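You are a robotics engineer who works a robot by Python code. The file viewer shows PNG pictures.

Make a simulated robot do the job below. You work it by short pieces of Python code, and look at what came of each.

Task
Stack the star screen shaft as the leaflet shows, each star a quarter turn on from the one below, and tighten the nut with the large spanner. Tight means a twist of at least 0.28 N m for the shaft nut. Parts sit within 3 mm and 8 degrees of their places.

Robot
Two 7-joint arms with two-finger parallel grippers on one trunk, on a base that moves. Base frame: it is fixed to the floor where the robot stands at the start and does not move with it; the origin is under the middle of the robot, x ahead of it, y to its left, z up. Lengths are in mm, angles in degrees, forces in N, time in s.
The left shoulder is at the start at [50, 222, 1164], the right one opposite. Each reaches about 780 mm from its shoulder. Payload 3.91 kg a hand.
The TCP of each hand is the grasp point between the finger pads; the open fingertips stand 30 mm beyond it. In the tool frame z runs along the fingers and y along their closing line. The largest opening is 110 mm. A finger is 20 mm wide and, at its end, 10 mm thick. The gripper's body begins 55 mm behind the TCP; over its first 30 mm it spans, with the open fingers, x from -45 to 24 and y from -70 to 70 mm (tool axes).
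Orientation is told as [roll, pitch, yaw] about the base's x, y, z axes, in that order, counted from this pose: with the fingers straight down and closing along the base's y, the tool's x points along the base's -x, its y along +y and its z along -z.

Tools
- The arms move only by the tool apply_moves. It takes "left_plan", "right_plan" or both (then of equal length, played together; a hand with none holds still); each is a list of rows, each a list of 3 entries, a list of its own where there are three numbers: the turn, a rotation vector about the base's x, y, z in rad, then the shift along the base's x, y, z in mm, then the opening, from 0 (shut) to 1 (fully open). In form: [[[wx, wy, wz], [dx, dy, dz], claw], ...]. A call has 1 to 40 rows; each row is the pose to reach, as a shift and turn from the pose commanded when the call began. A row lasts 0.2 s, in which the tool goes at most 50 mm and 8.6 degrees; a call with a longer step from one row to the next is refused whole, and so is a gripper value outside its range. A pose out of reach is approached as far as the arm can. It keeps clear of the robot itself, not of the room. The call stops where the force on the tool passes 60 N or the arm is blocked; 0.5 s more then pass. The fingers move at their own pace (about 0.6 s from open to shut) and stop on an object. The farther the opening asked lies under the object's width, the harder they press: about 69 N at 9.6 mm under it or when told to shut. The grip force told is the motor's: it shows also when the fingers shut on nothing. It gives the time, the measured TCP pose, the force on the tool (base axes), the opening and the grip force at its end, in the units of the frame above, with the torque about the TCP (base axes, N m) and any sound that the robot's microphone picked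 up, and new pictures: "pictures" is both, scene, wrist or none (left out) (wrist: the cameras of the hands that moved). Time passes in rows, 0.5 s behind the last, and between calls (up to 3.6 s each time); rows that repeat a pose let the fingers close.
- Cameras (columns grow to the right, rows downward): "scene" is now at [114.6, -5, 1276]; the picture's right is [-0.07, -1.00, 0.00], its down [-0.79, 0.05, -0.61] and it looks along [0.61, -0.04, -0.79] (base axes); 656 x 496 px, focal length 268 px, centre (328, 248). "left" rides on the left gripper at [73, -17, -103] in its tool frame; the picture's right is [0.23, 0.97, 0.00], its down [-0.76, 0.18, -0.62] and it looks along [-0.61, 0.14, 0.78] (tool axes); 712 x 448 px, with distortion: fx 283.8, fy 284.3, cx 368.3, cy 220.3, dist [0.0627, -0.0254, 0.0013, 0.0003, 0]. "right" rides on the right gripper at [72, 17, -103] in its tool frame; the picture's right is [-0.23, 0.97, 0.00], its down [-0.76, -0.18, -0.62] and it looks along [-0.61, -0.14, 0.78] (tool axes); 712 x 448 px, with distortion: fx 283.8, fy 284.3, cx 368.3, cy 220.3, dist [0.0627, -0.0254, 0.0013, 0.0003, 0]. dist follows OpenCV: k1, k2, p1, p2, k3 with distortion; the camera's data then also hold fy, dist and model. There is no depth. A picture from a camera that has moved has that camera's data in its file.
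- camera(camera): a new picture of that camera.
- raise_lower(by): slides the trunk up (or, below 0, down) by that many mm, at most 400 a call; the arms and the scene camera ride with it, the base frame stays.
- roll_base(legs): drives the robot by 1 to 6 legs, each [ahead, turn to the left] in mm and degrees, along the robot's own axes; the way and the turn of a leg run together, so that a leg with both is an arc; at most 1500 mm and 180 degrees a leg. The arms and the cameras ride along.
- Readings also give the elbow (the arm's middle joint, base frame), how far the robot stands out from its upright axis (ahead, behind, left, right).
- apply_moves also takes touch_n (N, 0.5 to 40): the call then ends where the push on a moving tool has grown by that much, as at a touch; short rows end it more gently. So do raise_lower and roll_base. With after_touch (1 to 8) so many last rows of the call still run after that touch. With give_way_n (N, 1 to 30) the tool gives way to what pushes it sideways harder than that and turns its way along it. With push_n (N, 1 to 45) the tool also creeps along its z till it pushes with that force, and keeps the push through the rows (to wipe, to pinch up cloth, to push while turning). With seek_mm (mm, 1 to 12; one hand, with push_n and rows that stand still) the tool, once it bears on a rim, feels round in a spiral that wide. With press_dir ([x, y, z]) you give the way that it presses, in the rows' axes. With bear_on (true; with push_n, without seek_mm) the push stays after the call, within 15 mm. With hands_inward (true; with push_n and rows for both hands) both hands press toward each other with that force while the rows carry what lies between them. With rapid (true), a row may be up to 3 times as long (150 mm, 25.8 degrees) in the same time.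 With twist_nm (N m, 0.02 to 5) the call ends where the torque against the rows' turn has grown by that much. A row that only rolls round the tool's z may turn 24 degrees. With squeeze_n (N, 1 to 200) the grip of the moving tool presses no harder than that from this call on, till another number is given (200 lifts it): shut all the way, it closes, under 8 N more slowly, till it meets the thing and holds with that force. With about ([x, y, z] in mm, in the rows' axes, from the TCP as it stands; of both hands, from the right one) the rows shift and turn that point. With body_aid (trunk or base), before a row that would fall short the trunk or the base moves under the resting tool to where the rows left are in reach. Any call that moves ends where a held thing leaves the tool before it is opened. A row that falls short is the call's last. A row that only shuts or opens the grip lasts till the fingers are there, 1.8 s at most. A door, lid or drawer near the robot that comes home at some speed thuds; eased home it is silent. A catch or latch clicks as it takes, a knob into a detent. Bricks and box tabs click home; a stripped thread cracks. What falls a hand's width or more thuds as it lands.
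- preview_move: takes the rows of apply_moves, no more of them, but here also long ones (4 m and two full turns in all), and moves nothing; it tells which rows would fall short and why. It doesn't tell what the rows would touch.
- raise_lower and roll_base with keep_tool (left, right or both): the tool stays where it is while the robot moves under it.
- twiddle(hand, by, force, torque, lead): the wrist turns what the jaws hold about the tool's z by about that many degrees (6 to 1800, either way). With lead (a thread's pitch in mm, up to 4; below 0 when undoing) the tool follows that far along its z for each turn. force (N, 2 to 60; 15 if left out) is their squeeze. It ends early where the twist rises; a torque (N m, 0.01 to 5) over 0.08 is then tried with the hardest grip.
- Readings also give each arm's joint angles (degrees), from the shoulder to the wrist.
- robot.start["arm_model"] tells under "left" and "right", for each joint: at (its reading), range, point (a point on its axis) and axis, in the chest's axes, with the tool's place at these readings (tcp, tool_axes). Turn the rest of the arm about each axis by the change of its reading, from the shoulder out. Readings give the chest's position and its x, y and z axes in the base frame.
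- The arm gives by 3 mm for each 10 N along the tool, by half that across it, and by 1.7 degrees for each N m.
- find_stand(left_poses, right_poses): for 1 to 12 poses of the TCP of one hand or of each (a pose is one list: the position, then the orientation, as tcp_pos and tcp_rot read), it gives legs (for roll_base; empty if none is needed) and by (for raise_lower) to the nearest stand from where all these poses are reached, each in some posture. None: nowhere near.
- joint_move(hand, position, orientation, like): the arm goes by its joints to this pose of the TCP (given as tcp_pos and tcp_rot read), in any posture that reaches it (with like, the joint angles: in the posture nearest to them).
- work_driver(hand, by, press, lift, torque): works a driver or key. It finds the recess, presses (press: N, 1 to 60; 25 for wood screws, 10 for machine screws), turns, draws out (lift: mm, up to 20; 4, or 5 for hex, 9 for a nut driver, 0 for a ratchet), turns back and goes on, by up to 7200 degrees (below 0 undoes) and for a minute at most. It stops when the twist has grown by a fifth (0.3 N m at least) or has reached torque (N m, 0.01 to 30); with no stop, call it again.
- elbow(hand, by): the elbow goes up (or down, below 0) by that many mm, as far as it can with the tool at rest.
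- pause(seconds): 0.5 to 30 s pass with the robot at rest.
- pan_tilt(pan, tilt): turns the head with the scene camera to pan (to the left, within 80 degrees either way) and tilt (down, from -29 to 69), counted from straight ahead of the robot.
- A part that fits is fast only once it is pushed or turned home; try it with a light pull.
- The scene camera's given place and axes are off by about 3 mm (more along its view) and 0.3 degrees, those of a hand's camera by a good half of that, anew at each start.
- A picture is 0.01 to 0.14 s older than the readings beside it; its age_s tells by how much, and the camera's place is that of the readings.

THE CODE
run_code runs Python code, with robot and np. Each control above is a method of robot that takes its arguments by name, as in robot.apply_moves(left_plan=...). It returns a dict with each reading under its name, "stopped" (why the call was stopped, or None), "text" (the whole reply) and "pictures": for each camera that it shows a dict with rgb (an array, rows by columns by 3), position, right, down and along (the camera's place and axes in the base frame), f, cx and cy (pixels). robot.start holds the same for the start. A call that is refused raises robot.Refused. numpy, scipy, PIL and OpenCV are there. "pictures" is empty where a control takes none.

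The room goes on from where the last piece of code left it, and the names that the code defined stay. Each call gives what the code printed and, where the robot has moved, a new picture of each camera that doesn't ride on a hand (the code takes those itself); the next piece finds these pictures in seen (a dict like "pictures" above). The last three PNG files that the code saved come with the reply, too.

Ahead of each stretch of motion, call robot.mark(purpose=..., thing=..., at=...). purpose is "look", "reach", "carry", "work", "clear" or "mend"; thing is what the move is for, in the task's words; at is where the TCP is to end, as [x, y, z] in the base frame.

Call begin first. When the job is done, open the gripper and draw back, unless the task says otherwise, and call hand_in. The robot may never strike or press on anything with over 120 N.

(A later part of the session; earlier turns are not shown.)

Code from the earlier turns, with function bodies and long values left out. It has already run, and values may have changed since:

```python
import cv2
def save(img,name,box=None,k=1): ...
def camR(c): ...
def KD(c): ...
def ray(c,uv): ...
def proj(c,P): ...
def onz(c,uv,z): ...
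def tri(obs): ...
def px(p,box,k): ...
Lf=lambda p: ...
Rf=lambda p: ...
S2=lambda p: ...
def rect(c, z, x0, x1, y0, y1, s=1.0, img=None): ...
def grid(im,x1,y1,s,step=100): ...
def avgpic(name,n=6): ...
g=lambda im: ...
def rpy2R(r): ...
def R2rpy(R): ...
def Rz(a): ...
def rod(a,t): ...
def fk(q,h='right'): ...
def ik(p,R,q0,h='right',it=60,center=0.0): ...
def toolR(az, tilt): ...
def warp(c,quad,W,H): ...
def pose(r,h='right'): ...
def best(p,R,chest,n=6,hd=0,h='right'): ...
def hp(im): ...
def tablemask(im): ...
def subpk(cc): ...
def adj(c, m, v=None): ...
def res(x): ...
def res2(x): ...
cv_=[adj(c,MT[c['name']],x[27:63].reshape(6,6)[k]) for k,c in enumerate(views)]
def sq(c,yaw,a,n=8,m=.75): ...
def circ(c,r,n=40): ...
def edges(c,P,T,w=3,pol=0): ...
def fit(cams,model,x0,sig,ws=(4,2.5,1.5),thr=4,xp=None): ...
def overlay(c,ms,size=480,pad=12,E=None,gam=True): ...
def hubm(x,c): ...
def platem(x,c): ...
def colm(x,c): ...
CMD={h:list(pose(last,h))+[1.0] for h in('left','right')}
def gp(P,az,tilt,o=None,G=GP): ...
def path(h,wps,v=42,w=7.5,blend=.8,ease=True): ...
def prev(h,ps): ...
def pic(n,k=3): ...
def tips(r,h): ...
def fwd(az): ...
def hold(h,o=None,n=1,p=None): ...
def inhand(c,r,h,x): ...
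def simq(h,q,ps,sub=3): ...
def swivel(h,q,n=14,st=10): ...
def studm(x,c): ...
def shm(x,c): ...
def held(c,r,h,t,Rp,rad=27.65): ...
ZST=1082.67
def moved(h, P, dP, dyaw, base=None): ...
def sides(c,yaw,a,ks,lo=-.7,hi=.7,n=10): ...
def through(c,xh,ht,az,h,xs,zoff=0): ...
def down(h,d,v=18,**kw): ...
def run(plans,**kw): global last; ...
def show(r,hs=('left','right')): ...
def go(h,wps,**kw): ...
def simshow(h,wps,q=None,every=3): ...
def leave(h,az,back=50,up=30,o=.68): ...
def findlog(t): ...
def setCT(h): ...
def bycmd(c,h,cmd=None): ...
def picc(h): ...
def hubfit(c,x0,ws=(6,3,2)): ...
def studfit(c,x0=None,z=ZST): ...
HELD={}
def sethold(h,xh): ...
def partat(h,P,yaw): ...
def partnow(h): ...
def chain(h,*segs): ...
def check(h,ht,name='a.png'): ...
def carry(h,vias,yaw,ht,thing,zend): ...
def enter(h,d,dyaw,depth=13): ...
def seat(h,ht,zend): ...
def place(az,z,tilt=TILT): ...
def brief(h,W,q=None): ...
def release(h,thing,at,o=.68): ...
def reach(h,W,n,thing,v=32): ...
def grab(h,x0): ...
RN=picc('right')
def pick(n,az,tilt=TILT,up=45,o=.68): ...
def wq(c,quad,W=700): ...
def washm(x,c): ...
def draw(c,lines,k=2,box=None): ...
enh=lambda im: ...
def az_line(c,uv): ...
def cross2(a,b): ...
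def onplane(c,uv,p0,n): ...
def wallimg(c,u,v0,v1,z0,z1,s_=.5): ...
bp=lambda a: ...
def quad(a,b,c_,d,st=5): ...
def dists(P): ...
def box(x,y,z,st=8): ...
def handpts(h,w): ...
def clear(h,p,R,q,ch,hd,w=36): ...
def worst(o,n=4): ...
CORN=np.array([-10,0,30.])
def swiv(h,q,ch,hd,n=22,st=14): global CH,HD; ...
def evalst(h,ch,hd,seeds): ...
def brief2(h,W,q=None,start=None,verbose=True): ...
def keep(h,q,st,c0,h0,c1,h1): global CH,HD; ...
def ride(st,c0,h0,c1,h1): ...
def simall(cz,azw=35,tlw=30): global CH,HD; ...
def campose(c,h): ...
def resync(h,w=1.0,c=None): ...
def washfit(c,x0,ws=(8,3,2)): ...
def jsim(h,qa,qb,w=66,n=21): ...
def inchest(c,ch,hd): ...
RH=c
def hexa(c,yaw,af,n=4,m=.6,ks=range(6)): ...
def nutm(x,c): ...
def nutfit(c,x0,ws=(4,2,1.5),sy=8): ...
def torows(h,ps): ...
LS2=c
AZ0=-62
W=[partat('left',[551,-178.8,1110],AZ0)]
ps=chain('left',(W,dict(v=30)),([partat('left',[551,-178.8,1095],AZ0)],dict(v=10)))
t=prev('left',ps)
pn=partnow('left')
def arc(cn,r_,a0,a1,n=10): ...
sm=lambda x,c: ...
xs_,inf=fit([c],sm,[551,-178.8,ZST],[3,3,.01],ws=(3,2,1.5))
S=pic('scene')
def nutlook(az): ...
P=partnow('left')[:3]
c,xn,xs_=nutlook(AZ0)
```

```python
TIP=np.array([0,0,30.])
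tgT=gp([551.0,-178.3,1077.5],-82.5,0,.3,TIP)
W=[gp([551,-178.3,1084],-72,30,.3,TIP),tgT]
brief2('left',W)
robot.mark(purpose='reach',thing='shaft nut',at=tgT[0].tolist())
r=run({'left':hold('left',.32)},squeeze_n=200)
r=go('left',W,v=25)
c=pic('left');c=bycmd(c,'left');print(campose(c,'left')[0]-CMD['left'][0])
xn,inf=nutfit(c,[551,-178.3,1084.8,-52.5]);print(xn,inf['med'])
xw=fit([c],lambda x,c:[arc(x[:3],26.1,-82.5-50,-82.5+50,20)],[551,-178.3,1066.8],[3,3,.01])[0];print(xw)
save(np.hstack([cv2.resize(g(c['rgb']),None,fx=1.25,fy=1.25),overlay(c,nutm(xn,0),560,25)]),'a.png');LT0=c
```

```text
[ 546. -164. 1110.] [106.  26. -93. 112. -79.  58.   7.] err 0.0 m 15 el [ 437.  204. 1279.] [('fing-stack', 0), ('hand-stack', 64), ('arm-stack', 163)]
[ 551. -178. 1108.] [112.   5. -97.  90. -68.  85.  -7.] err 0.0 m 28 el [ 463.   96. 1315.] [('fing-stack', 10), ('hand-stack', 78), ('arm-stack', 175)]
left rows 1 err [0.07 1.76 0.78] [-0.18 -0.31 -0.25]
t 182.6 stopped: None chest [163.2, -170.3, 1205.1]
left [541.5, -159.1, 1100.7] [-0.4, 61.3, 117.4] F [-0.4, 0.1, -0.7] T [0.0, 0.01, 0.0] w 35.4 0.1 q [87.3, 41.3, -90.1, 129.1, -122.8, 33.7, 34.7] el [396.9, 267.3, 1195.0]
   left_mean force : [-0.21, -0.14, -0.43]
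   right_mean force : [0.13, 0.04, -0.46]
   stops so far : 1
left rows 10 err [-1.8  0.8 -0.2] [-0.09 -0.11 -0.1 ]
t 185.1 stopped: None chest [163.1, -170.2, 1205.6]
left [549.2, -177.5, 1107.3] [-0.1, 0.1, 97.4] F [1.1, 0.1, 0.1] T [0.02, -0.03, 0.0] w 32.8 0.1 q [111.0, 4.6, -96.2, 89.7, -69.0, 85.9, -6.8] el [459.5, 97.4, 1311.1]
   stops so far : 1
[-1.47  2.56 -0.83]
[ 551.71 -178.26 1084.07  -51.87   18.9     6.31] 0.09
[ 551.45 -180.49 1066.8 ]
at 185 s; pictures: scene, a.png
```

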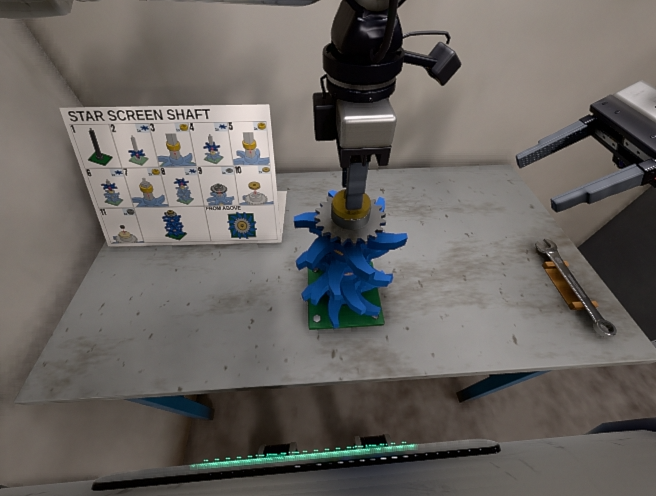

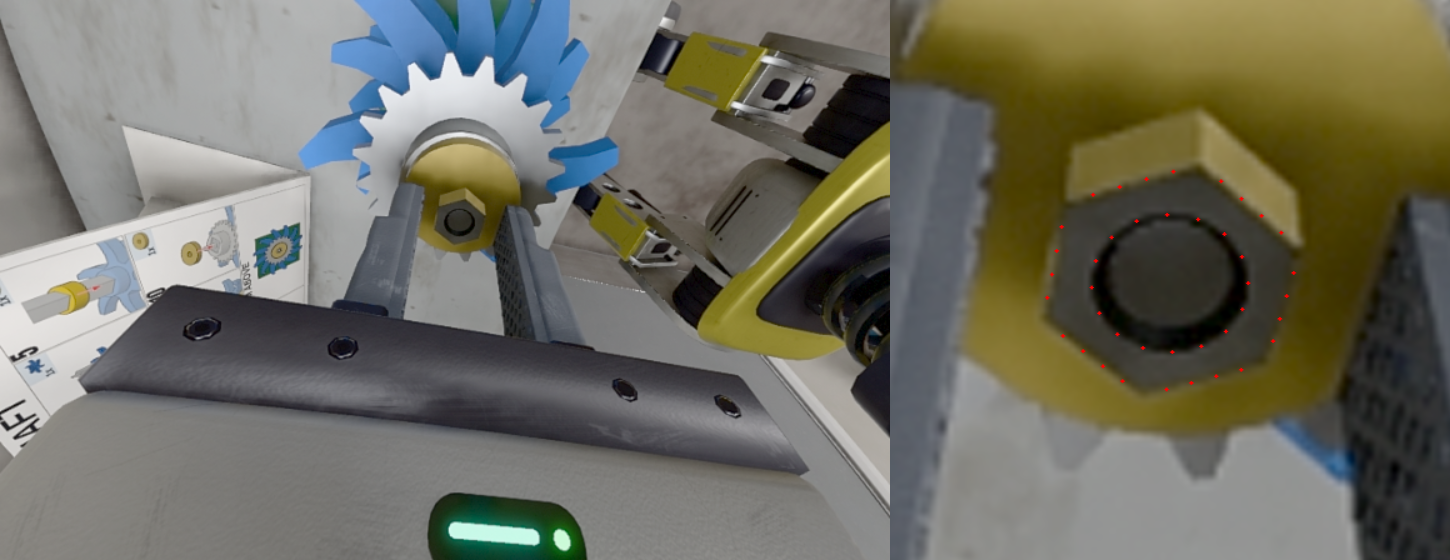

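```python
robot.mark(purpose='work',thing='shaft nut',at=(tgT[0]+[.7,-.4,-8.5]).tolist())
r=run({'left':[[CMD['left'][0]+[.7,-.4,0],CMD['left'][1],.22]]})
r=robot.twiddle(hand='left',by=720,force=15,torque=.07,lead=1.75);last=r;print(r['text'])
def tlook():
    CMD['left']=list(pose(last,'left'))+[last['left_gripper_width']/110]
    c=pic('left');resync('left',1,c);c=bycmd(c,'left')
    save(np.hstack([cv2.resize(g(c['rgb'])[100:240,300:440],None,fx=5,fy=5,interpolation=cv2.INTER_CUBIC),cv2.resize(g(pic('scene')['rgb'])[165:235,316:386],None,fx=10,fy=10,interpolation=cv2.INTER_CUBIC)]),'a.png');return c
c=tlook()
```

```text
left rows 1 err [-0.6  1.9  0.2] [-0.2  -0.03 -0.1 ]
t 185.6 stopped: None chest [163.2, -170.3, 1205.6]
left [551.1, -176.8, 1107.7] [0.0, 0.2, 97.4] F [0.3, -0.1, 0.0] T [0.0, 0.0, 0.03] w 24.5 0.1 q [111.0, 4.6, -96.1, 89.4, -69.0, 86.0, -7.0] el [461.3, 98.1, 1310.3]
   stops so far : 1
time: 215.5
left_tcp_pos: [550.2, -178.6, 1103.9]
left_tcp_rot: [-0.4, 0.5, 97.0]
left_force: [0.0, -0.4, 0.7]
left_mean force: [-0.18, -0.1, -0.26]
left_torque: [-0.03, -0.01, -0.04]
left_gripper_width: 29.2
left_grasp_force: 0.1
left_joint angles: [100.0, 4.9, -84.4, 90.2, -80.3, 95.7, -4.0]
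left_elbow: [476.5, 99.6, 1256.7]
right_tcp_pos: [566.9, -431.3, 1117.6]
right_tcp_rot: [0.2, 54.0, -83.6]
right_force: [0.8, -0.6, 0.0]
right_mean force: [0.32, -0.27, 0.09]
right_torque: [0.0, -0.03, -0.01]
right_gripper_width: 74.7
right_grasp_force: 0.2
right_joint angles: [69.2, 87.8, -64.3, 102.8, -37.5, 80.3, -76.6]
right_elbow: [308.3, -673.9, 1204.6]
trunk travel left (down, up): [-448.0, 35.0]
robot x, y, heading: [165.2, -166.1, 6.9]
stands out: [438.0, 293.0, 293.0, 574.0]
chest position: [163.2, -170.3, 1205.6]
chest axes: [[0.992, 0.1261, 0.0], [-0.1261, 0.992, 0.0], [0.0, 0.0, 1.0]]
head pan, tilt: [-3.8, 52.4]
stops so far: 1
fingers rolled: 720.0
strokes: 6
resync left [ 0.15  0.2  -0.  ] [ 0.02 -0.01 -0.02]
at 216 s; pictures: scene, a.png
```

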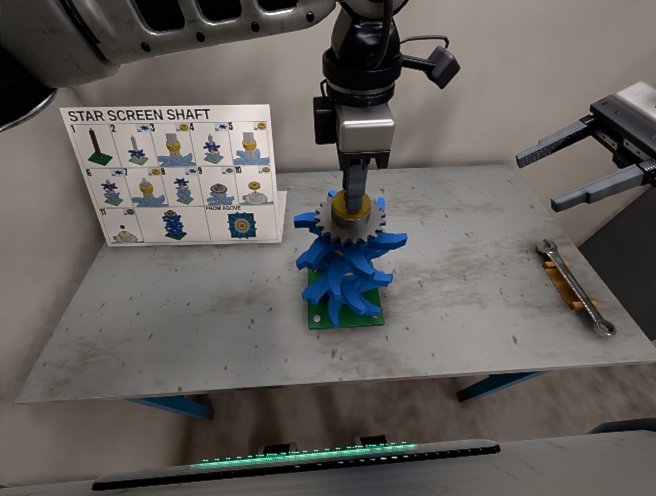

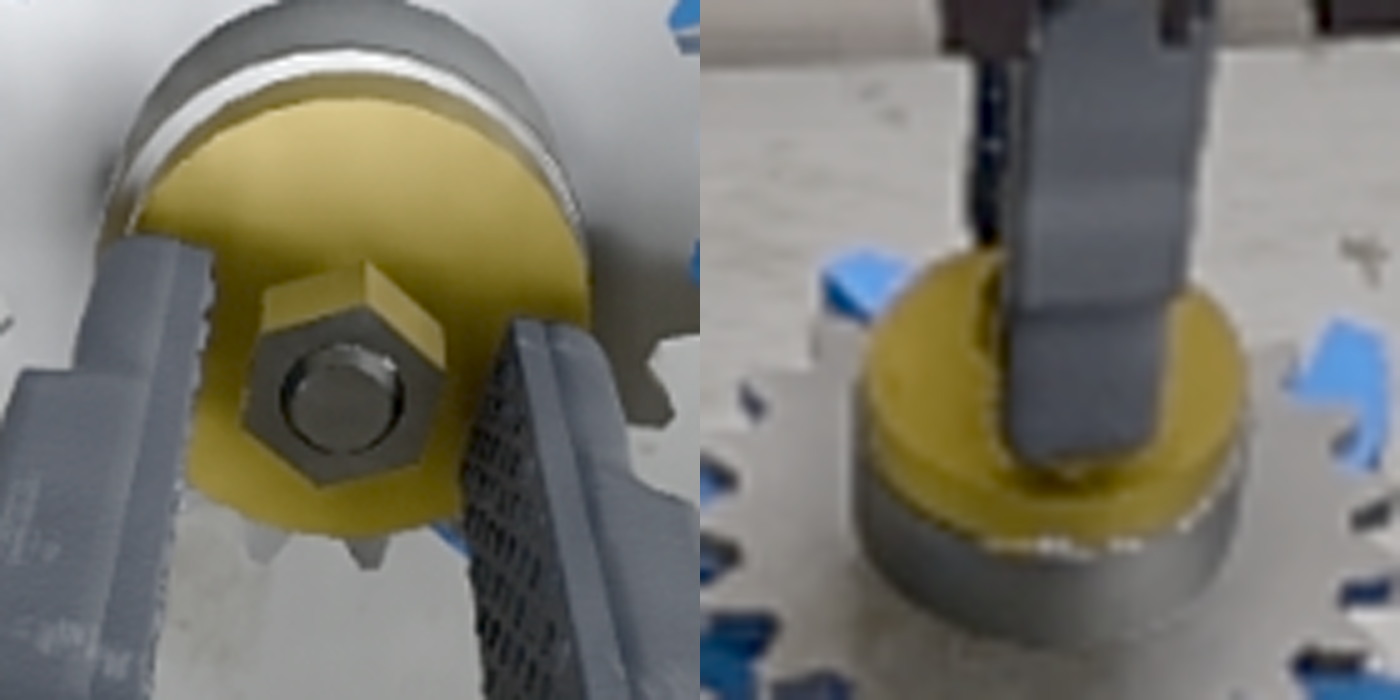

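```python
xn,inf=nutfit(c,[550.6,-178.3,1081,-52.5]);print(xn,inf['med'])
r=robot.twiddle(hand='left',by=1260,force=15,torque=.07,lead=1.75);last=r;show(r,['left'])
c=tlook()
```

```text
[ 550.55 -177.94 1080.92  -52.87   18.9     6.36] 0.09
t 246.2 stopped: the twist at the wrist rose to the torque asked for chest [163.2, -170.3, 1205.6]
left [550.5, -179.2, 1099.4] [-0.5, 0.9, 102.0] F [0.4, -0.4, 0.0] T [0.01, -0.02, -0.02] w 29.2 0.1 q [97.8, 4.9, -82.8, 90.6, -82.4, 96.8, 1.4] el [479.9, 99.6, 1247.6]
   left_mean force : [-0.29, 0.28, 0.78]
   right_mean force : [0.09, -0.52, 0.0]
   stops so far : 1
   fingers rolled : 595.0
   strokes : 6
resync left [-0.15  0.61 -0.24] [-0.    0.09 -0.01]
at 246 s; pictures: scene, a.png
```

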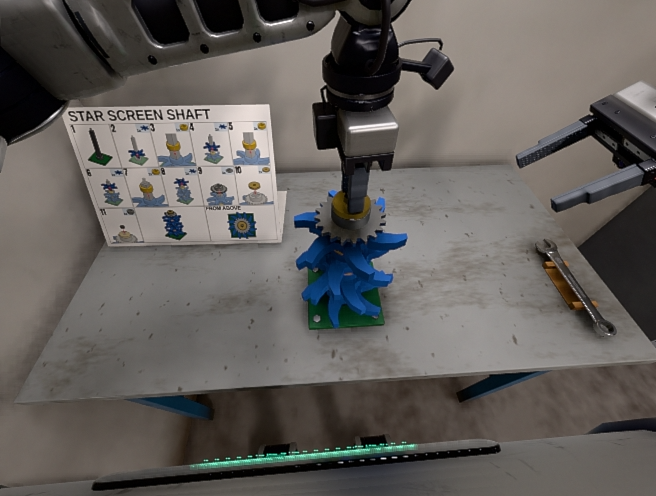

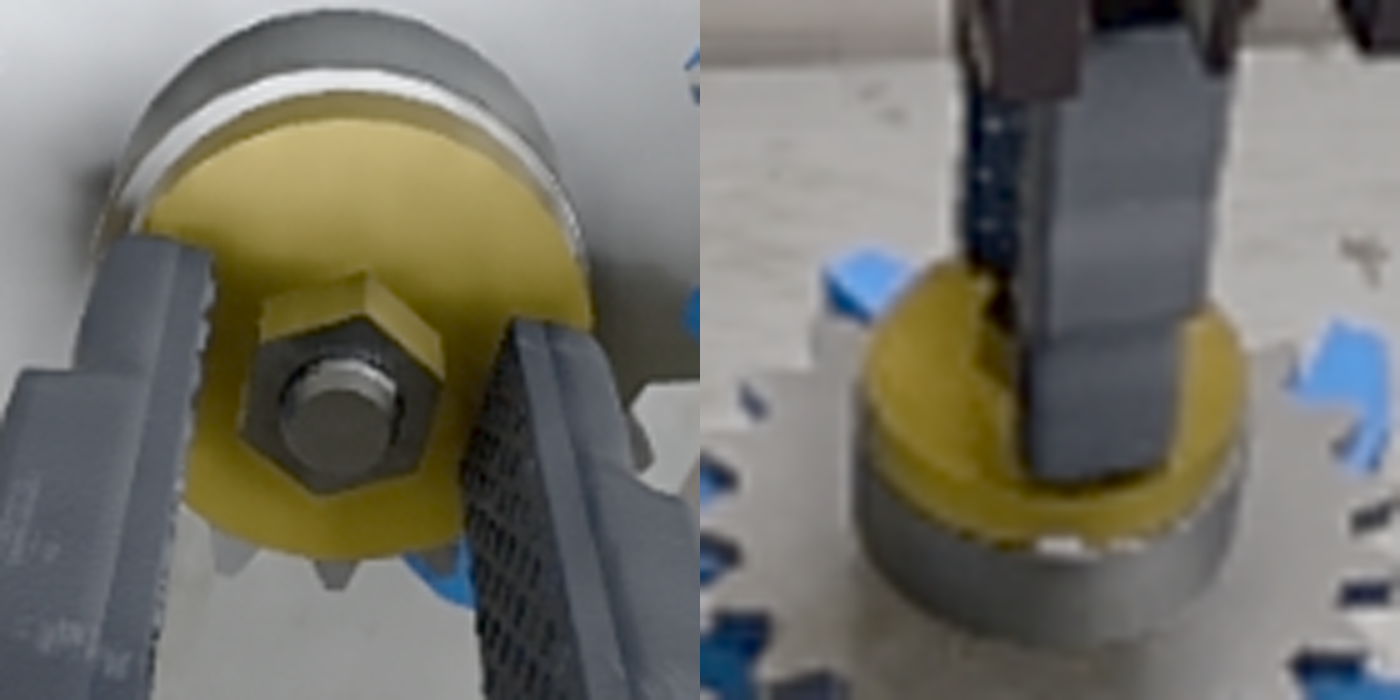

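```python
xn,inf=nutfit(c,[550.6,-178.3,1078,-47.5]);print(xn,inf['med']);XNUT=xn;LT2=c
S=pic('scene')
print('ring',tri([(cv_[5],px((978-805,107),(180,62),7)),(cv_[3],px((636,715),(530,215),7)),(LS2,px((701,89),(0,0),2))]))
ims=[g(rect(c_,822,470,730,-720,-610,3)) for c_ in(cv_[5],cv_[3],RH,LS2)]
save(np.hstack([grid(i,730,-610,3,50) for i in ims]),'a.png')
save(g(LS2['rgb']),'b.png',(235,20,365,70),10)
save(g(RH['rgb']),'c.png',(520,130,680,250),7)
```

```text
[ 550.49 -177.74 1077.1   -47.41   18.9     6.41] 0.03
ring (array([ 495.5 , -680.75,  818.76]), [[0.2, 0.1], [-0.9, 0.6], [-0.1, -1.0]])
at 246 s; pictures: a.png, b.png, c.png
```

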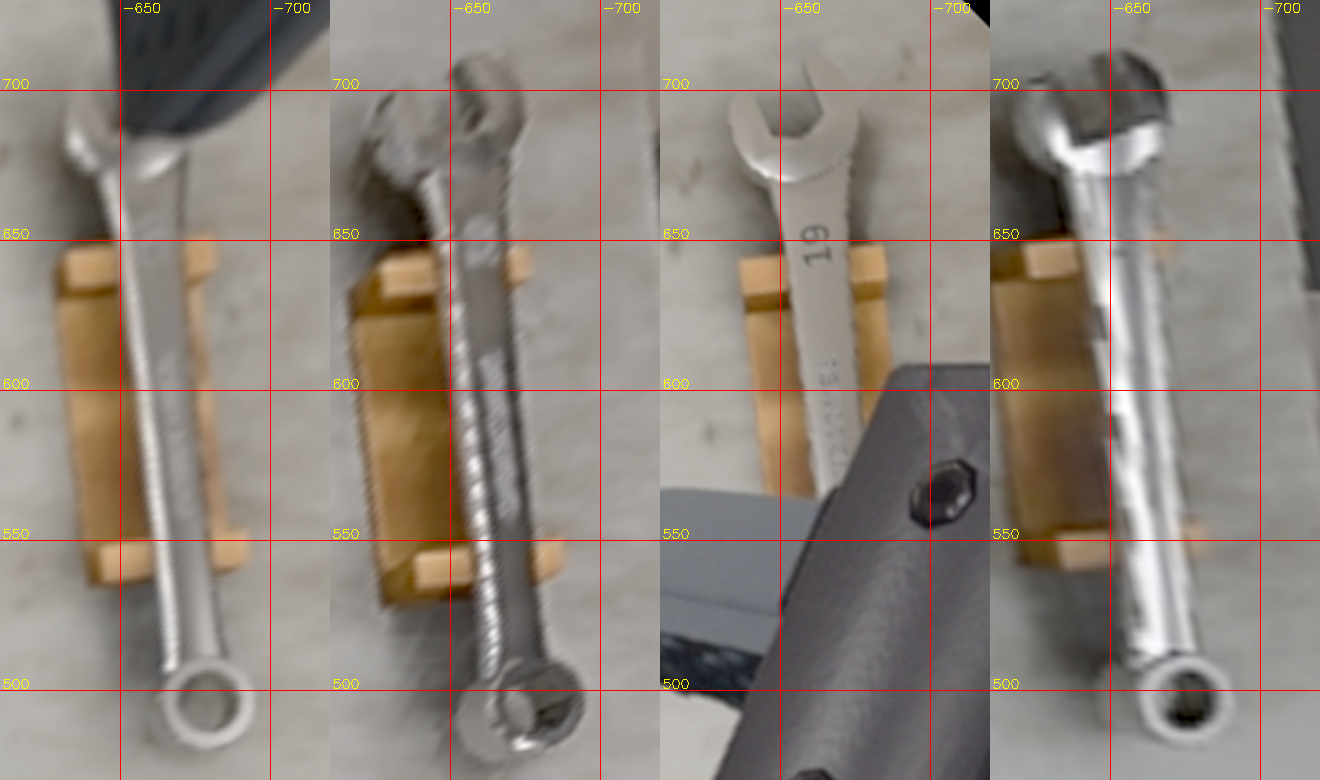

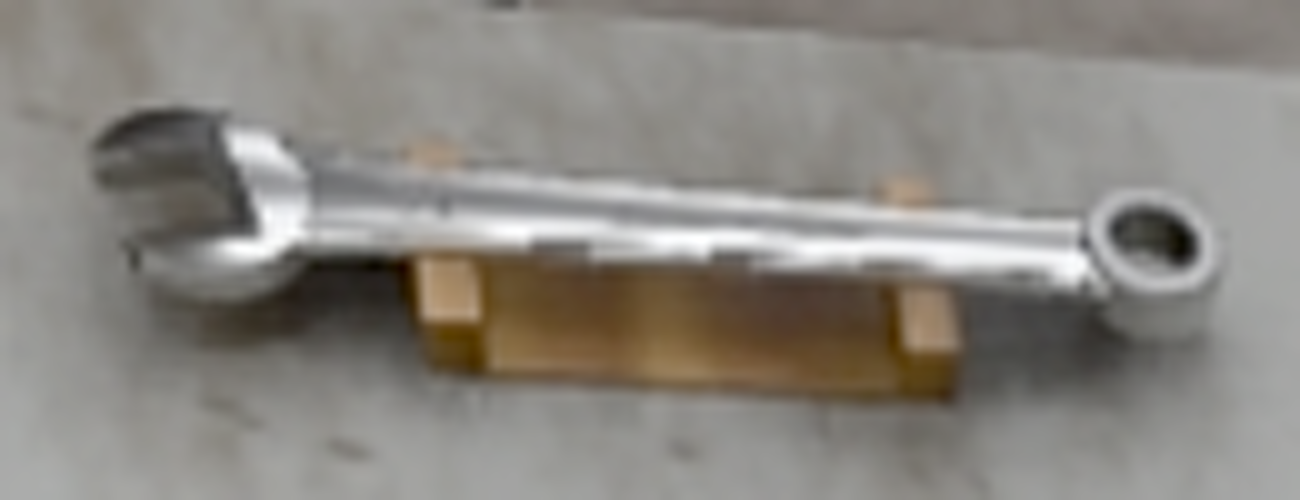

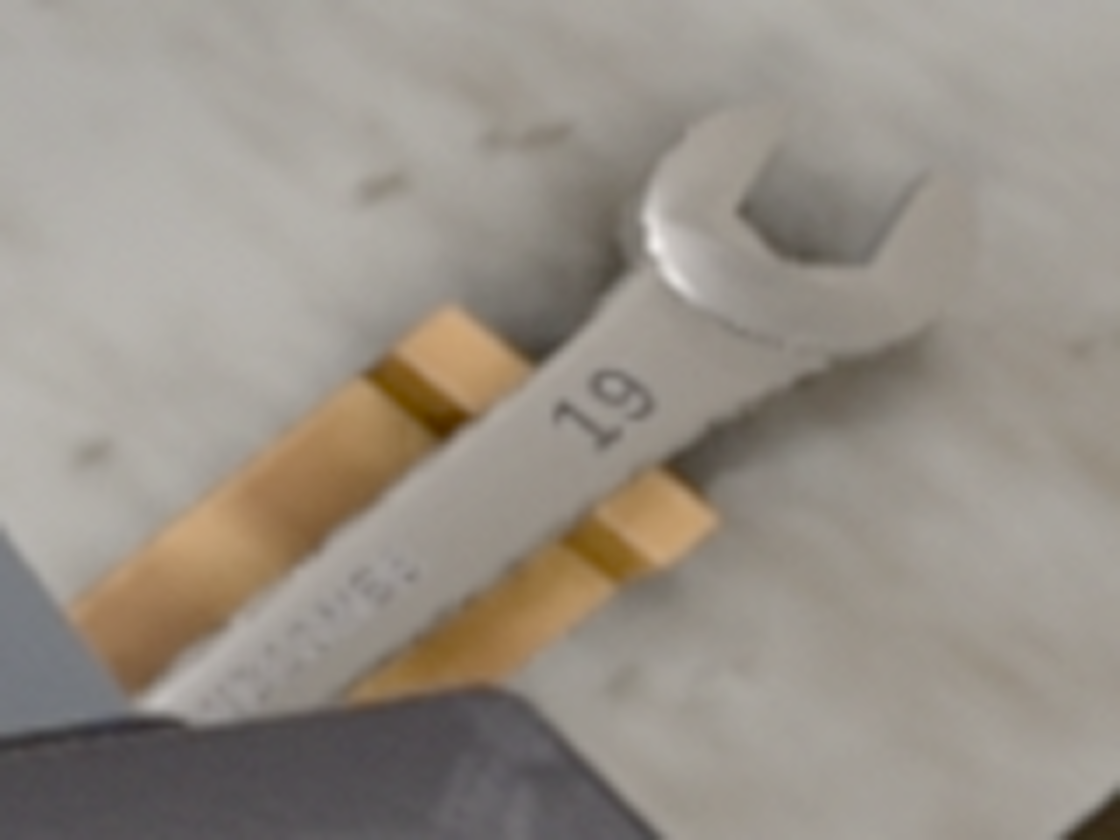

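```python
CH=np.array([163.6,-169.5,1205.5]);HD=7.1
SP0=np.array([496,-680,816.]);SPD=7.2
TS=50
GS=SP0+115*fwd(SPD)
def spg(z,o=.36): return gp([GS[0],GS[1],z],SPD,TS,o,CORN)
t_=spg(806.5);JAW=SP0+199.5*fwd(SPD)
print(proj(bycmd(RN,'right',t_),[JAW+[0,0,5],JAW+14*fwd(22)+10*fwd(112)+[0,0,5],JAW+14*fwd(22)-10*fwd(112)+[0,0,5]]))
HELD['right']=(t_[1].T@(JAW-t_[0]),t_[1].T@Rz(22.2))
NC=np.array([551.2,-178.5,1072.5])
WS=[gp([590,-600,950],40,TS,.45,CORN),spg(860),t_]
for jd in(102.6,162.6):
    print(jd)
    brief2('right',WS+[spg(860),partat('right',[640,-400,1030],70),partat('right',NC-45*fwd(jd)+[0,0,8],jd),partat('right',NC,jd),partat('right',NC,jd-15),partat('right',NC,jd-30)])
```

```text
[[344.3   37.57]
 [319.44  27.25]
 [350.97  10.05]]
102.6
[ 577. -611.  977.] [ 60. 108. -90. 100. -24.  35. -86.] err 0.0 m 37 el [ 216. -679. 1241.] [('fing-stack', 170), ('hand-table', 189), ('hand-stack', 249)]
[ 594. -668.  887.] [  86.  102. -127.   97.    0.    2.  -98.] err 0.0 m 20 el [ 230. -682. 1197.] [('hand-table', 99), ('arm-table', 169), ('arm-stack', 282)]
[ 594. -668.  833.] [ 109.  105. -147.   94.   33.    4. -136.] err 99.8 m 0 el [ 221. -679. 1168.] [('hand-table', 45), ('arm-table', 150), ('arm-stack', 282)]
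[ 594. -668.  887.] [  74.  101. -117.   97.   53.    4. -148.] err 1.8 m 0 el [ 239. -682. 1207.] [('hand-table', 59), ('arm-table', 129), ('arm-stack', 282)]
[ 582. -483. 1047.] [   3.  122.  -37.  117.    9.   30. -106.] err 0.0 m 25 el [ 280. -639. 1355.] [('hand-table', 108), ('arm-table', 178), ('fing-stack', 190)]
[ 557. -323. 1098.] [ -19.  131.    1.  121.    5.   40. -101.] err 0.0 m 16 el [ 350. -598. 1383.] [('fing-stack', 68), ('hand-stack', 149), ('arm-stack', 247)]
[ 547. -279. 1090.] [ -25.  133.    9.  126.    8.   31. -100.] err 0.0 m 14 el [ 372. -583. 1384.] [('fing-stack', 38), ('hand-stack', 113), ('arm-stack', 212)]
[ 521. -275. 1090.] [-16. 132.   3. 140.  13.  11. -95.] err 0.0 m 4 el [ 341. -594. 1392.] [('fing-stack', 37), ('hand-stack', 113), ('arm-stack', 212)]
[ 497. -264. 1090.] [-11. 131.   5. 144.  20. -11. -88.] err 105.3 m 0 el [ 326. -597. 1395.] [('fing-stack', 37), ('hand-stack', 113), ('arm-stack', 212)]
162.6
[ 577. -611.  977.] [ 60. 108. -90. 100. -24.  35. -86.] err 0.0 m 37 el [ 216. -679. 1241.] [('fing-stack', 170), ('hand-table', 189), ('hand-stack', 249)]
[ 594. -668.  887.] [  86.  102. -127.   97.    0.    2.  -98.] err 0.0 m 20 el [ 230. -682. 1197.] [('hand-table', 99), ('arm-table', 169), ('arm-stack', 282)]
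[ 594. -668.  833.] [ 109.  105. -147.   94.   33.    4. -136.] err 99.8 m 0 el [ 221. -679. 1168.] [('hand-table', 45), ('arm-table', 150), ('arm-stack', 282)]
[ 594. -668.  887.] [  74.  101. -117.   97.   53.    4. -148.] err 1.8 m 0 el [ 239. -682. 1207.] [('hand-table', 59), ('arm-table', 129), ('arm-stack', 282)]
[ 582. -483. 1047.] [   3.  122.  -37.  117.    9.   30. -106.] err 0.0 m 25 el [ 280. -639. 1355.] [('hand-table', 108), ('arm-table', 178), ('fing-stack', 190)]
[ 679. -246. 1098.] [ -66.  147.   52.   48.  -14.  104. -121.] err 165.0 m 0 el [ 498. -502. 1299.] [('fing-stack', 67), ('hand-stack', 149), ('hand-wall', 187)]
[ 637. -233. 1090.] [ -66.  147.   53.   64.  -15.   95. -117.] err 146.8 m 0 el [ 498. -502. 1300.] [('fing-stack', 38), ('hand-stack', 113), ('hand-wall', 197)]
[ 620. -253. 1090.] [ -65.  144.   49.   79.  -13.   81. -108.] err 79.3 m 0 el [ 491. -516. 1300.] [('fing-stack', 37), ('hand-stack', 113), ('arm-stack', 212)]
[ 598. -268. 1090.] [-57. 133.  44.  95. -14.  66. -98.] err 0.0 m 2 el [ 453. -566. 1309.] [('fing-stack', 37), ('hand-stack', 113), ('arm-stack', 212)]
at 246 s; pictures: none, as the robot has not moved
```

```python
PRE=spg(870,.68)
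for q0 in([20,60,-60,95,-150,35,20],[20,60,-60,95,30,-35,-160]):
  qa=simq('right',q0,[PRE])[0][0]
  for k,q,m,el in swivel('right',qa,4,20)[::2]:
    print('==',k,np.round(q),round(m),np.round(el))
    sv=CMD['right'];CMD['right']=PRE
    for jd in(102.6,162.6):
        Wq=[t_,spg(860),partat('right',[640,-400,1030],70),partat('right',NC-40*fwd(jd)+[0,0,8],jd),partat('right',NC,jd),partat('right',NC,jd-18 if jd<110 else jd-60)]
        o=simq('right',q,path('right',Wq));print('    ',jd,'err',round(max(a[1] for a in o),1),'m',round(min(a[2] for a in o)),'j4min',round(min(a[0][3] for a in o)),np.round(o[-1][0]))
    CMD['right']=sv
```

```text
== -4 [  54.  101.  -99.   99. -111.   -6.   20.] 45 [ 246. -682. 1224.]
     102.6 err 0.0 m 0 j4min 93 [ -15.  133.    2.  143. -153.   -8.   74.]
     162.6 err 187.4 m 0 j4min 56 [ -24.  139.    5.  126. -159.  -32.   68.]
== -2 [  69.  102. -111.   99. -136.   -3.   42.] 28 [ 236. -682. 1214.]
     102.6 err 0.3 m 0 j4min 93 [ -15.  133.    2.  143. -153.   -8.   74.]
     162.6 err 187.4 m 0 j4min 56 [ -24.  139.    5.  126. -159.  -32.   68.]
== 1 [  75.  102. -117.   99. -164.   -2.   69.] 0 [ 231. -682. 1208.]
     102.6 err 59.8 m 0 j4min 93 [ -15.  133.    2.  143. -153.   -8.   74.]
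     162.6 err 187.4 m 0 j4min 56 [ -24.  139.    5.  126. -159.  -32.   68.]
== -4 [  74.  102. -116.   99.   21.    3. -116.] 31 [ 232. -682. 1209.]
     102.6 err 53.8 m 0 j4min 93 [-15. 130.   4. 143.  -0.   7. -80.]
     162.6 err 121.4 m 0 j4min 54 [-33. 118.  24. 126. -26.  33. -69.]
== -2 [  79.  103. -119.   99.   -7.    2.  -89.] 28 [ 228. -682. 1205.]
     102.6 err 72.9 m 0 j4min 93 [ 27.  71. -20. 143. -91.  58.  -3.]
     162.6 err 72.4 m 0 j4min 50 [ 67.  75. -63. 126. -63.  55. -38.]
== 1 [  87.  104. -125.   99.  -50.    4.  -48.] 22 [ 222. -681. 1196.]
     102.6 err 84.2 m 0 j4min 93 [ 75.  82. -73. 143. -86.  43.  -4.]
     162.6 err 83.8 m 0 j4min 50 [ 78.  76. -75. 126. -61.  53. -40.]
== 3 [ 101.  107. -134.   99.  -76.    8.  -26.] 13 [ 208. -679. 1178.]
     102.6 err 88.1 m 0 j4min 93 [ 90.  83. -88. 143. -86.  41.  -4.]
     162.6 err 87.7 m 0 j4min 50 [ 93.  76. -92. 126. -57.  49. -43.]
at 246 s; pictures: none, as the robot has not moved
```

```python
def testq(q,PRE,t_):
    sv=CMD['right'];CMD['right']=PRE
    for jd in(102.6,162.6):
        Wq=[t_,[t_[0]+[0,0,50],t_[1],0],partat('right',[640,-400,1030],70),partat('right',NC-40*fwd(jd)+[0,0,8],jd),partat('right',NC,jd),partat('right',NC,jd-18 if jd<110 else jd-60)]
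        o=simq('right',q,path('right',Wq));print('    ',jd,'err',round(max(a[1] for a in o),1),'m',round(min(a[2] for a in o[:-3])),'j4min',round(min(a[0][3] for a in o)),'j6max',round(max(abs(a[0][5]) for a in o)),np.round(o[-1][0]),'elz',round(min(a[3][2] for a in o)))
    CMD['right']=sv
seen_=[]
for j1 in(-20,0,20,40):
  for j2 in(30,55,75):
    for w_ in([-150,40,30],[20,-40,-130],[160,40,80]):
        q,e,m,el=simq('right',[j1,j2,-40,99]+w_,[PRE])[0]
        if e>1 or q[1]>88 or any(np.abs(q-a).max()<18 for a in seen_): continue
        seen_.append(q);print(np.round(q),round(m),np.round(el));testq(q,PRE,t_)
```

```text
[-66.  68.  39.  99.  94. -14. 159.] 0 [ 193. -673. 1151.]
     102.6 err 10.1 m 1 j4min 93 j6max 54 [-46. 100.  46. 143.  97. -34. 172.] elz 1131
     162.6 err 123.1 m 0 j4min 54 j6max 100 [-36. 115.  29. 126. 148. -35. 116.] elz 1131
[-56.  63.  36.  99. -93.  21. -21.] 10 [ 180. -664. 1122.]
     102.6 err 0.0 m 7 j4min 93 j6max 56 [-42. 101.  41. 143. -82.  33.  -5.] elz 1107
     162.6 err 122.2 m 0 j4min 54 j6max 100 [-33. 118.  24. 126. -26.  33. -69.] elz 1107
at 246 s; pictures: none, as the robot has not moved
```

```python
GS=SP0+123*fwd(SPD)
for TS in(28,35):
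    t_=spg(806.5);PRE=spg(865,.45)
    print('TS',TS,GS,proj(bycmd(RN,'right',t_),[JAW+[0,0,5],JAW+14*fwd(22)+10*fwd(112)+[0,0,5],JAW+14*fwd(22)-10*fwd(112)+[0,0,5]]).tolist())
    HELD['right']=(t_[1].T@(JAW-t_[0]),t_[1].T@Rz(22.2))
    for via in([gp([660,-540,980],60,40,.5,CORN)],):
        q=brief2('right',via+[PRE]);testq(q,PRE,t_)
    qa=simq('right',[40,65,-60,85,-90,40,-20],[PRE])[0][0]
    for k,q,m,el in swivel('right',qa,3,22)[::2]:
        print('==',k,np.round(q),round(m),np.round(el));testq(q,PRE,t_)
```

```text
TS 28 [ 618.03 -664.58  816.  ] [[334.0500067478551, 23.677626768556053], [300.2534312025087, 4.500802050857004], [339.14765697902266, -21.406561803765015]]
[ 654. -550. 1009.] [ 63.  88. -71.  88. -55.  60. -65.] err 0.0 m 36 el [ 308. -674. 1197.] [('fing-stack', 169), ('hand-table', 235), ('hand-stack', 249)]
[ 613. -665.  896.] [ 50.  95. -80.  93. -87.  31.  -3.] err 0.0 m 50 el [ 276. -680. 1211.] [('hand-table', 132), ('arm-table', 224), ('fing-stack', 256)]
     102.6 err 0.0 m 19 j4min 89 j6max 82 [ 76.  59. -60. 135. -89.  80.  12.] elz 1170
     162.6 err 0.0 m 5 j4min 72 j6max 110 [ 75.  57. -60. 124. -80.  82. -15.] elz 1162
== -3 [  78.   95. -106.   93.  -89.   34.   -3.] 41 [ 270. -681. 1201.]
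     102.6 err 0.0 m 19 j4min 89 j6max 72 [ 99.  63. -87. 135. -84.  68.  11.] elz 1195
     162.6 err 0.0 m 15 j4min 72 j6max 100 [ 99.  61. -89. 124. -72.  69. -18.] elz 1195
== -1 [ 46.  95. -77.  93. -86.  31.  -3.] 51 [ 277. -680. 1213.]
     102.6 err 0.0 m 19 j4min 89 j6max 84 [ 73.  58. -57. 135. -90.  82.  12.] elz 1161
     162.6 err 0.0 m 4 j4min 72 j6max 111 [ 72.  56. -56. 124. -81.  84. -15.] elz 1153
== 2 [ -3.  99. -35.  93. -78.  24.  -5.] 48 [ 296. -675. 1240.]
     102.6 err 0.0 m 16 j4min 89 j6max 54 [-23. 140.  27. 135. -53.  28.  -9.] elz 1199
     162.6 err 44.4 m 0 j4min 73 j6max 88 [-43. 127.  47. 124. -55.  49. -30.] elz 1199
TS 35 [ 618.03 -664.58  816.  ] [[337.8907456723546, 30.40234159486087], [307.2598936675532, 14.143445128474866], [343.62268150877566, -8.66805577237929]]
[ 654. -550. 1009.] [ 63.  88. -71.  88. -55.  60. -65.] err 0.0 m 36 el [ 308. -674. 1197.] [('fing-stack', 169), ('hand-table', 235), ('hand-stack', 249)]
[ 609. -666.  895.] [ 45.  97. -81.  96. -84.  19.  -5.] err 0.0 m 48 el [ 267. -681. 1220.] [('hand-table', 125), ('arm-table', 211), ('fing-stack', 257)]
     102.6 err 0.0 m 18 j4min 91 j6max 75 [ 71.  65. -58. 138. -90.  71.   9.] elz 1165
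     162.6 err 0.0 m 3 j4min 67 j6max 112 [ 71.  62. -58. 125. -77.  74. -20.] elz 1154
== -3 [-12. 104. -36.  96. -53.   7. -25.] 43 [ 306. -669. 1264.]
     102.6 err 0.0 m 18 j4min 91 j6max 48 [-20. 139.  19. 138. -48.  19. -18.] elz 1230
     162.6 err 61.8 m 0 j4min 67 j6max 90 [-39. 125.  39. 125. -48.  41. -40.] elz 1230
== -1 [  9. 100. -51.  96. -76.  13.  -9.] 47 [ 284. -677. 1242.]
     102.6 err 0.0 m 18 j4min 91 j6max 90 [ 48.  53. -31. 138. -95.  88.   8.] elz 1092
     162.6 err 0.0 m 0 j4min 67 j6max 115 [ 62.  59. -47. 125. -80.  79. -19.] elz 1101
== 2 [ 58.  97. -93.  96. -86.  21.  -5.] 48 [ 263. -681. 1214.]
     102.6 err 0.0 m 18 j4min 91 j6max 71 [ 82.  67. -70. 138. -88.  66.   9.] elz 1189
     162.6 err 0.0 m 8 j4min 67 j6max 107 [ 82.  65. -71. 125. -74.  69. -22.] elz 1181
at 246 s; pictures: none, as the robot has not moved
```

```python
cs=pic('scene');cr=picc('right');cl=picc('left')
save(g(cs['rgb']),'s.png');save(g(cr['rgb']),'r.png');save(g(cl['rgb']),'l.png')
show(last)
```

```text
t 246.2 stopped: the twist at the wrist rose to the torque asked for chest [163.2, -170.3, 1205.6]
left [550.5, -179.2, 1099.4] [-0.5, 0.9, 102.0] F [0.4, -0.4, 0.0] T [0.01, -0.02, -0.02] w 29.2 0.1 q [97.8, 4.9, -82.8, 90.6, -82.4, 96.8, 1.4] el [479.9, 99.6, 1247.6]
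right [566.9, -431.3, 1117.6] [0.2, 54.0, -83.6] F [0.3, 0.4, -0.1] T [0.03, 0.01, 0.02] w 74.7 0.1 q [69.2, 87.8, -64.3, 102.8, -37.5, 80.3, -76.6] el [308.3, -673.9, 1204.6]
   left_mean force : [-0.29, 0.28, 0.78]
   right_mean force : [0.09, -0.52, 0.0]
   stops so far : 1
   fingers rolled : 595.0
   strokes : 6
at 246 s; pictures: s.png, r.png, l.png
```

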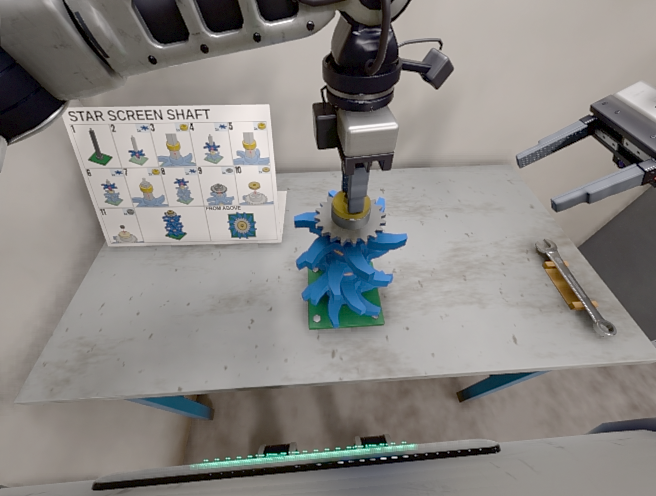

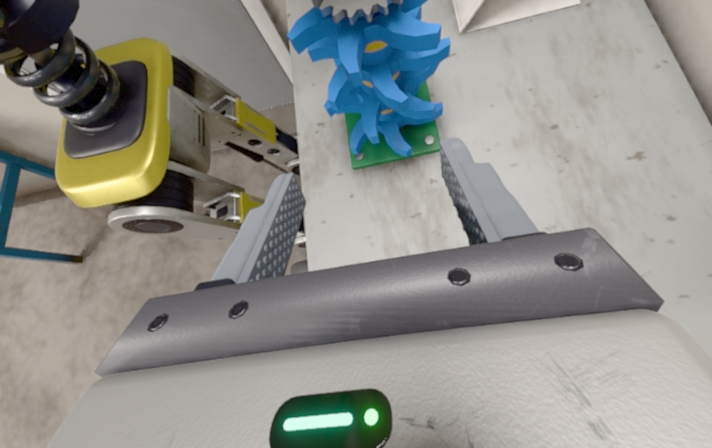

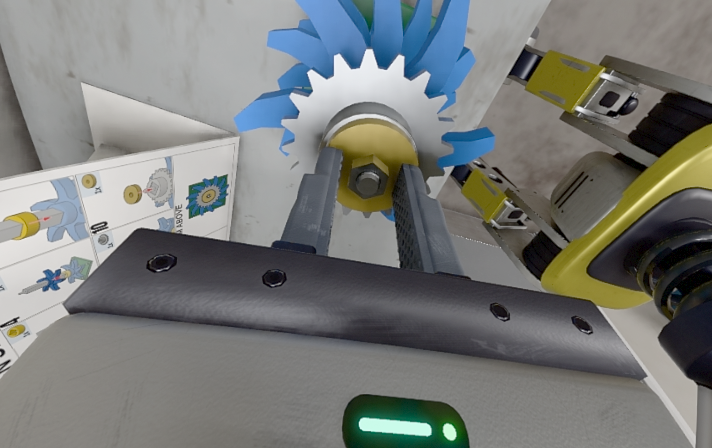

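```python
up=[CMD['left'][0]+[0,0,35],CMD['left'][1],.4]
for P,az,tl in [((560,-70,1110),-95,70),((555,-70,1110),-90,60),((545,-80,1110),-85,55),((540,-85,1105),-82,60),((535,-85,1105),-78,50)]:
    print(P,az,tl)
    w=gp(P,az,tl,.68)
    brief2('left',[up,w])
    sv=CMD['left'];CMD['left']=w;c=bycmd(cl,'left');CMD['left']=sv
    print('  cam',np.round(c['position']),'nut px',proj(c,np.array([[551.2,-178.5,1072.5],[551,-260,1072]])),np.linalg.norm(np.array(c['position'])-[551.2,-178.5,1072.5]))
```

```text
(560, -70, 1110) -95 70
[ 550. -179. 1134.] [101.   5. -80.  89. -79. 100.   1.] err 0.0 m 15 el [ 475.   97. 1266.] [('fing-stack', 11), ('hand-stack', 78), ('arm-stack', 172)]
[ 562.  -48. 1118.] [ 57.  46. -49. 102. -51.  68. -59.] err 0.0 m 17 el [ 348.  283. 1097.] [('fing-stack', 27), ('hand-stack', 103), ('hand-board', 194)]
  cam [ 585.   22. 1220.] nut px [[367.99 103.14]
 [367.49  46.94]] 251.4184054591348
(555, -70, 1110) -90 60
[ 550. -179. 1134.] [101.   5. -80.  89. -79. 100.   1.] err 0.0 m 15 el [ 475.   97. 1266.] [('fing-stack', 11), ('hand-stack', 78), ('arm-stack', 172)]
[ 555.  -49. 1122.] [ 63.  49. -53. 109. -60.  66. -47.] err 0.0 m 17 el [ 348.  293. 1123.] [('fing-stack', 27), ('hand-stack', 104), ('arm-stack', 198)]
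  cam [ 572.    4. 1235.] nut px [[379.63  78.95]
 [389.25   8.01]] 244.6982120494957
(545, -80, 1110) -85 55
[ 550. -179. 1134.] [101.   5. -80.  89. -79. 100.   1.] err 0.0 m 15 el [ 475.   97. 1266.] [('fing-stack', 11), ('hand-stack', 78), ('arm-stack', 172)]
[ 543.  -60. 1124.] [ 67.  50. -57. 115. -67.  63. -35.] err 0.0 m 17 el [ 348.  298. 1137.] [('fing-stack', 27), ('hand-stack', 104), ('arm-stack', 198)]
  cam [ 556.  -16. 1241.] nut px [[379.67  75.87]
 [400.56  -4.34]] 233.62962649174756
(540, -85, 1105) -82 60
[ 550. -179. 1134.] [101.   5. -80.  89. -79. 100.   1.] err 0.0 m 15 el [ 475.   97. 1266.] [('fing-stack', 11), ('hand-stack', 78), ('arm-stack', 172)]
[ 537.  -64. 1117.] [ 63.  53. -56. 119. -68.  55. -35.] err 0.0 m 17 el [ 331.  305. 1127.] [('fing-stack', 27), ('hand-stack', 103), ('arm-stack', 198)]
  cam [ 547.  -10. 1230.] nut px [[376.79  87.56]
 [400.19  17.21]] 230.62276343274442
(535, -85, 1105) -78 50
[ 550. -179. 1134.] [101.   5. -80.  89. -79. 100.   1.] err 0.0 m 15 el [ 475.   97. 1266.] [('fing-stack', 11), ('hand-stack', 78), ('arm-stack', 172)]
[ 531.  -67. 1120.] [ 71.  52. -60. 122. -76.  61. -20.] err 0.0 m 17 el [ 347.  302. 1152.] [('fing-stack', 27), ('hand-stack', 103), ('arm-stack', 198)]
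  cam [ 541.  -32. 1241.] nut px [[385.59  63.06]
 [422.68 -25.15]] 223.31205420713835
at 246 s; pictures: none, as the robot has not moved
```

```python
w=gp((560,-68,1100),-95,74,.68)
ps=chain('left',([up],dict(v=22,ease=False)),([w],dict(v=42,w=7.5)))
ps=path('left',[[CMD['left'][0]+[0,0,45],CMD['left'][1],.45],w],v=30,w=7.5,blend=.6)
o=simq('left',last['left_joint angles'],ps)
for (p,R,op),a in zip(ps,o): print(np.round(p),np.round(a[0]),round(a[2]),np.round(a[3]),worst(clear('left',p,R,a[0],CH,HD,op*110+2),2))
t=prev('left',ps);print(t);assert 'every row' in t
robot.mark(purpose='clear',thing='shaft nut',at=w[0].tolist())
r=run({'left':ps})
cl=picc('left');save(g(cl['rgb']),'l.png')
x,inf=nutfit(cl,[551,-178.3,1077.1,-47.4]);print(x,inf['n'],inf['med'])
save(overlay(cl,nutm(x,cl),pad=20),'o.png')
```

```text
[ 550. -179. 1114.] [ 99.   5. -82.  90. -81.  98.   1.] 17 [ 477.  100. 1256.] [('fing-stack', 12), ('hand-stack', 83)]
[ 551. -177. 1137.] [101.   5. -80.  89. -79. 100.   1.] 15 [ 474.  102. 1266.] [('fing-stack', 31), ('hand-stack', 107)]
[ 551. -167. 1141.] [ 99.  10. -77.  93. -79.  96.  -1.] 19 [ 471.  126. 1257.] [('fing-stack', 35), ('hand-stack', 111)]
[ 553. -154. 1137.] [ 96.  16. -75.  98. -80.  92.  -4.] 23 [ 465.  157. 1240.] [('fing-stack', 34), ('hand-stack', 110)]
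[ 554. -141. 1134.] [ 92.  22. -72. 102. -79.  87.  -8.] 28 [ 455.  185. 1220.] [('fing-stack', 35), ('hand-stack', 112)]
[ 555. -128. 1130.] [ 87.  27. -69. 105. -79.  82. -13.] 33 [ 441.  211. 1200.] [('fing-stack', 39), ('hand-stack', 115)]
[ 556. -115. 1126.] [ 83.  32. -66. 107. -77.  78. -18.] 37 [ 426.  232. 1180.] [('fing-stack', 43), ('hand-stack', 122)]
[ 557. -103. 1123.] [ 77.  37. -63. 108. -74.  74. -25.] 36 [ 408.  250. 1160.] [('fing-stack', 48), ('hand-stack', 127)]
[ 558.  -90. 1119.] [ 72.  40. -60. 108. -69.  70. -33.] 36 [ 391.  264. 1141.] [('fing-stack', 55), ('hand-stack', 131)]
[ 559.  -77. 1116.] [ 66.  43. -56. 107. -64.  68. -42.] 37 [ 374.  274. 1124.] [('fing-stack', 61), ('hand-stack', 130)]
[ 560.  -64. 1112.] [ 61.  45. -53. 105. -58.  67. -51.] 39 [ 358.  280. 1107.] [('fing-stack', 66), ('hand-stack', 130)]
[ 561.  -51. 1108.] [ 55.  46. -49. 103. -52.  67. -59.] 41 [ 345.  282. 1091.] [('fing-stack', 73), ('hand-stack', 131)]
[ 562.  -45. 1107.] [ 52.  46. -48. 101. -49.  68. -64.] 43 [ 340.  282. 1083.] [('fing-stack', 77), ('hand-stack', 132)]
every row is in reach
left rows 13 err [ 0.59 -0.58  1.98] [-0.4   0.01  0.1 ]
t 249.3 stopped: None chest [163.2, -170.3, 1205.6]
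left [562.6, -45.6, 1108.6] [-0.1, 74.4, 85.0] F [0.7, -0.7, -0.5] T [0.0, 0.01, -0.03] w 74.5 0.0 q [51.7, 45.2, -46.4, 101.0, -49.6, 68.1, -63.1] el [337.2, 275.5, 1080.2]
   stops so far : 1
[ 550.65 -175.93 1077.28  -48.89   18.91    6.33] 30 0.14
at 249 s; pictures: scene, l.png, o.png
```

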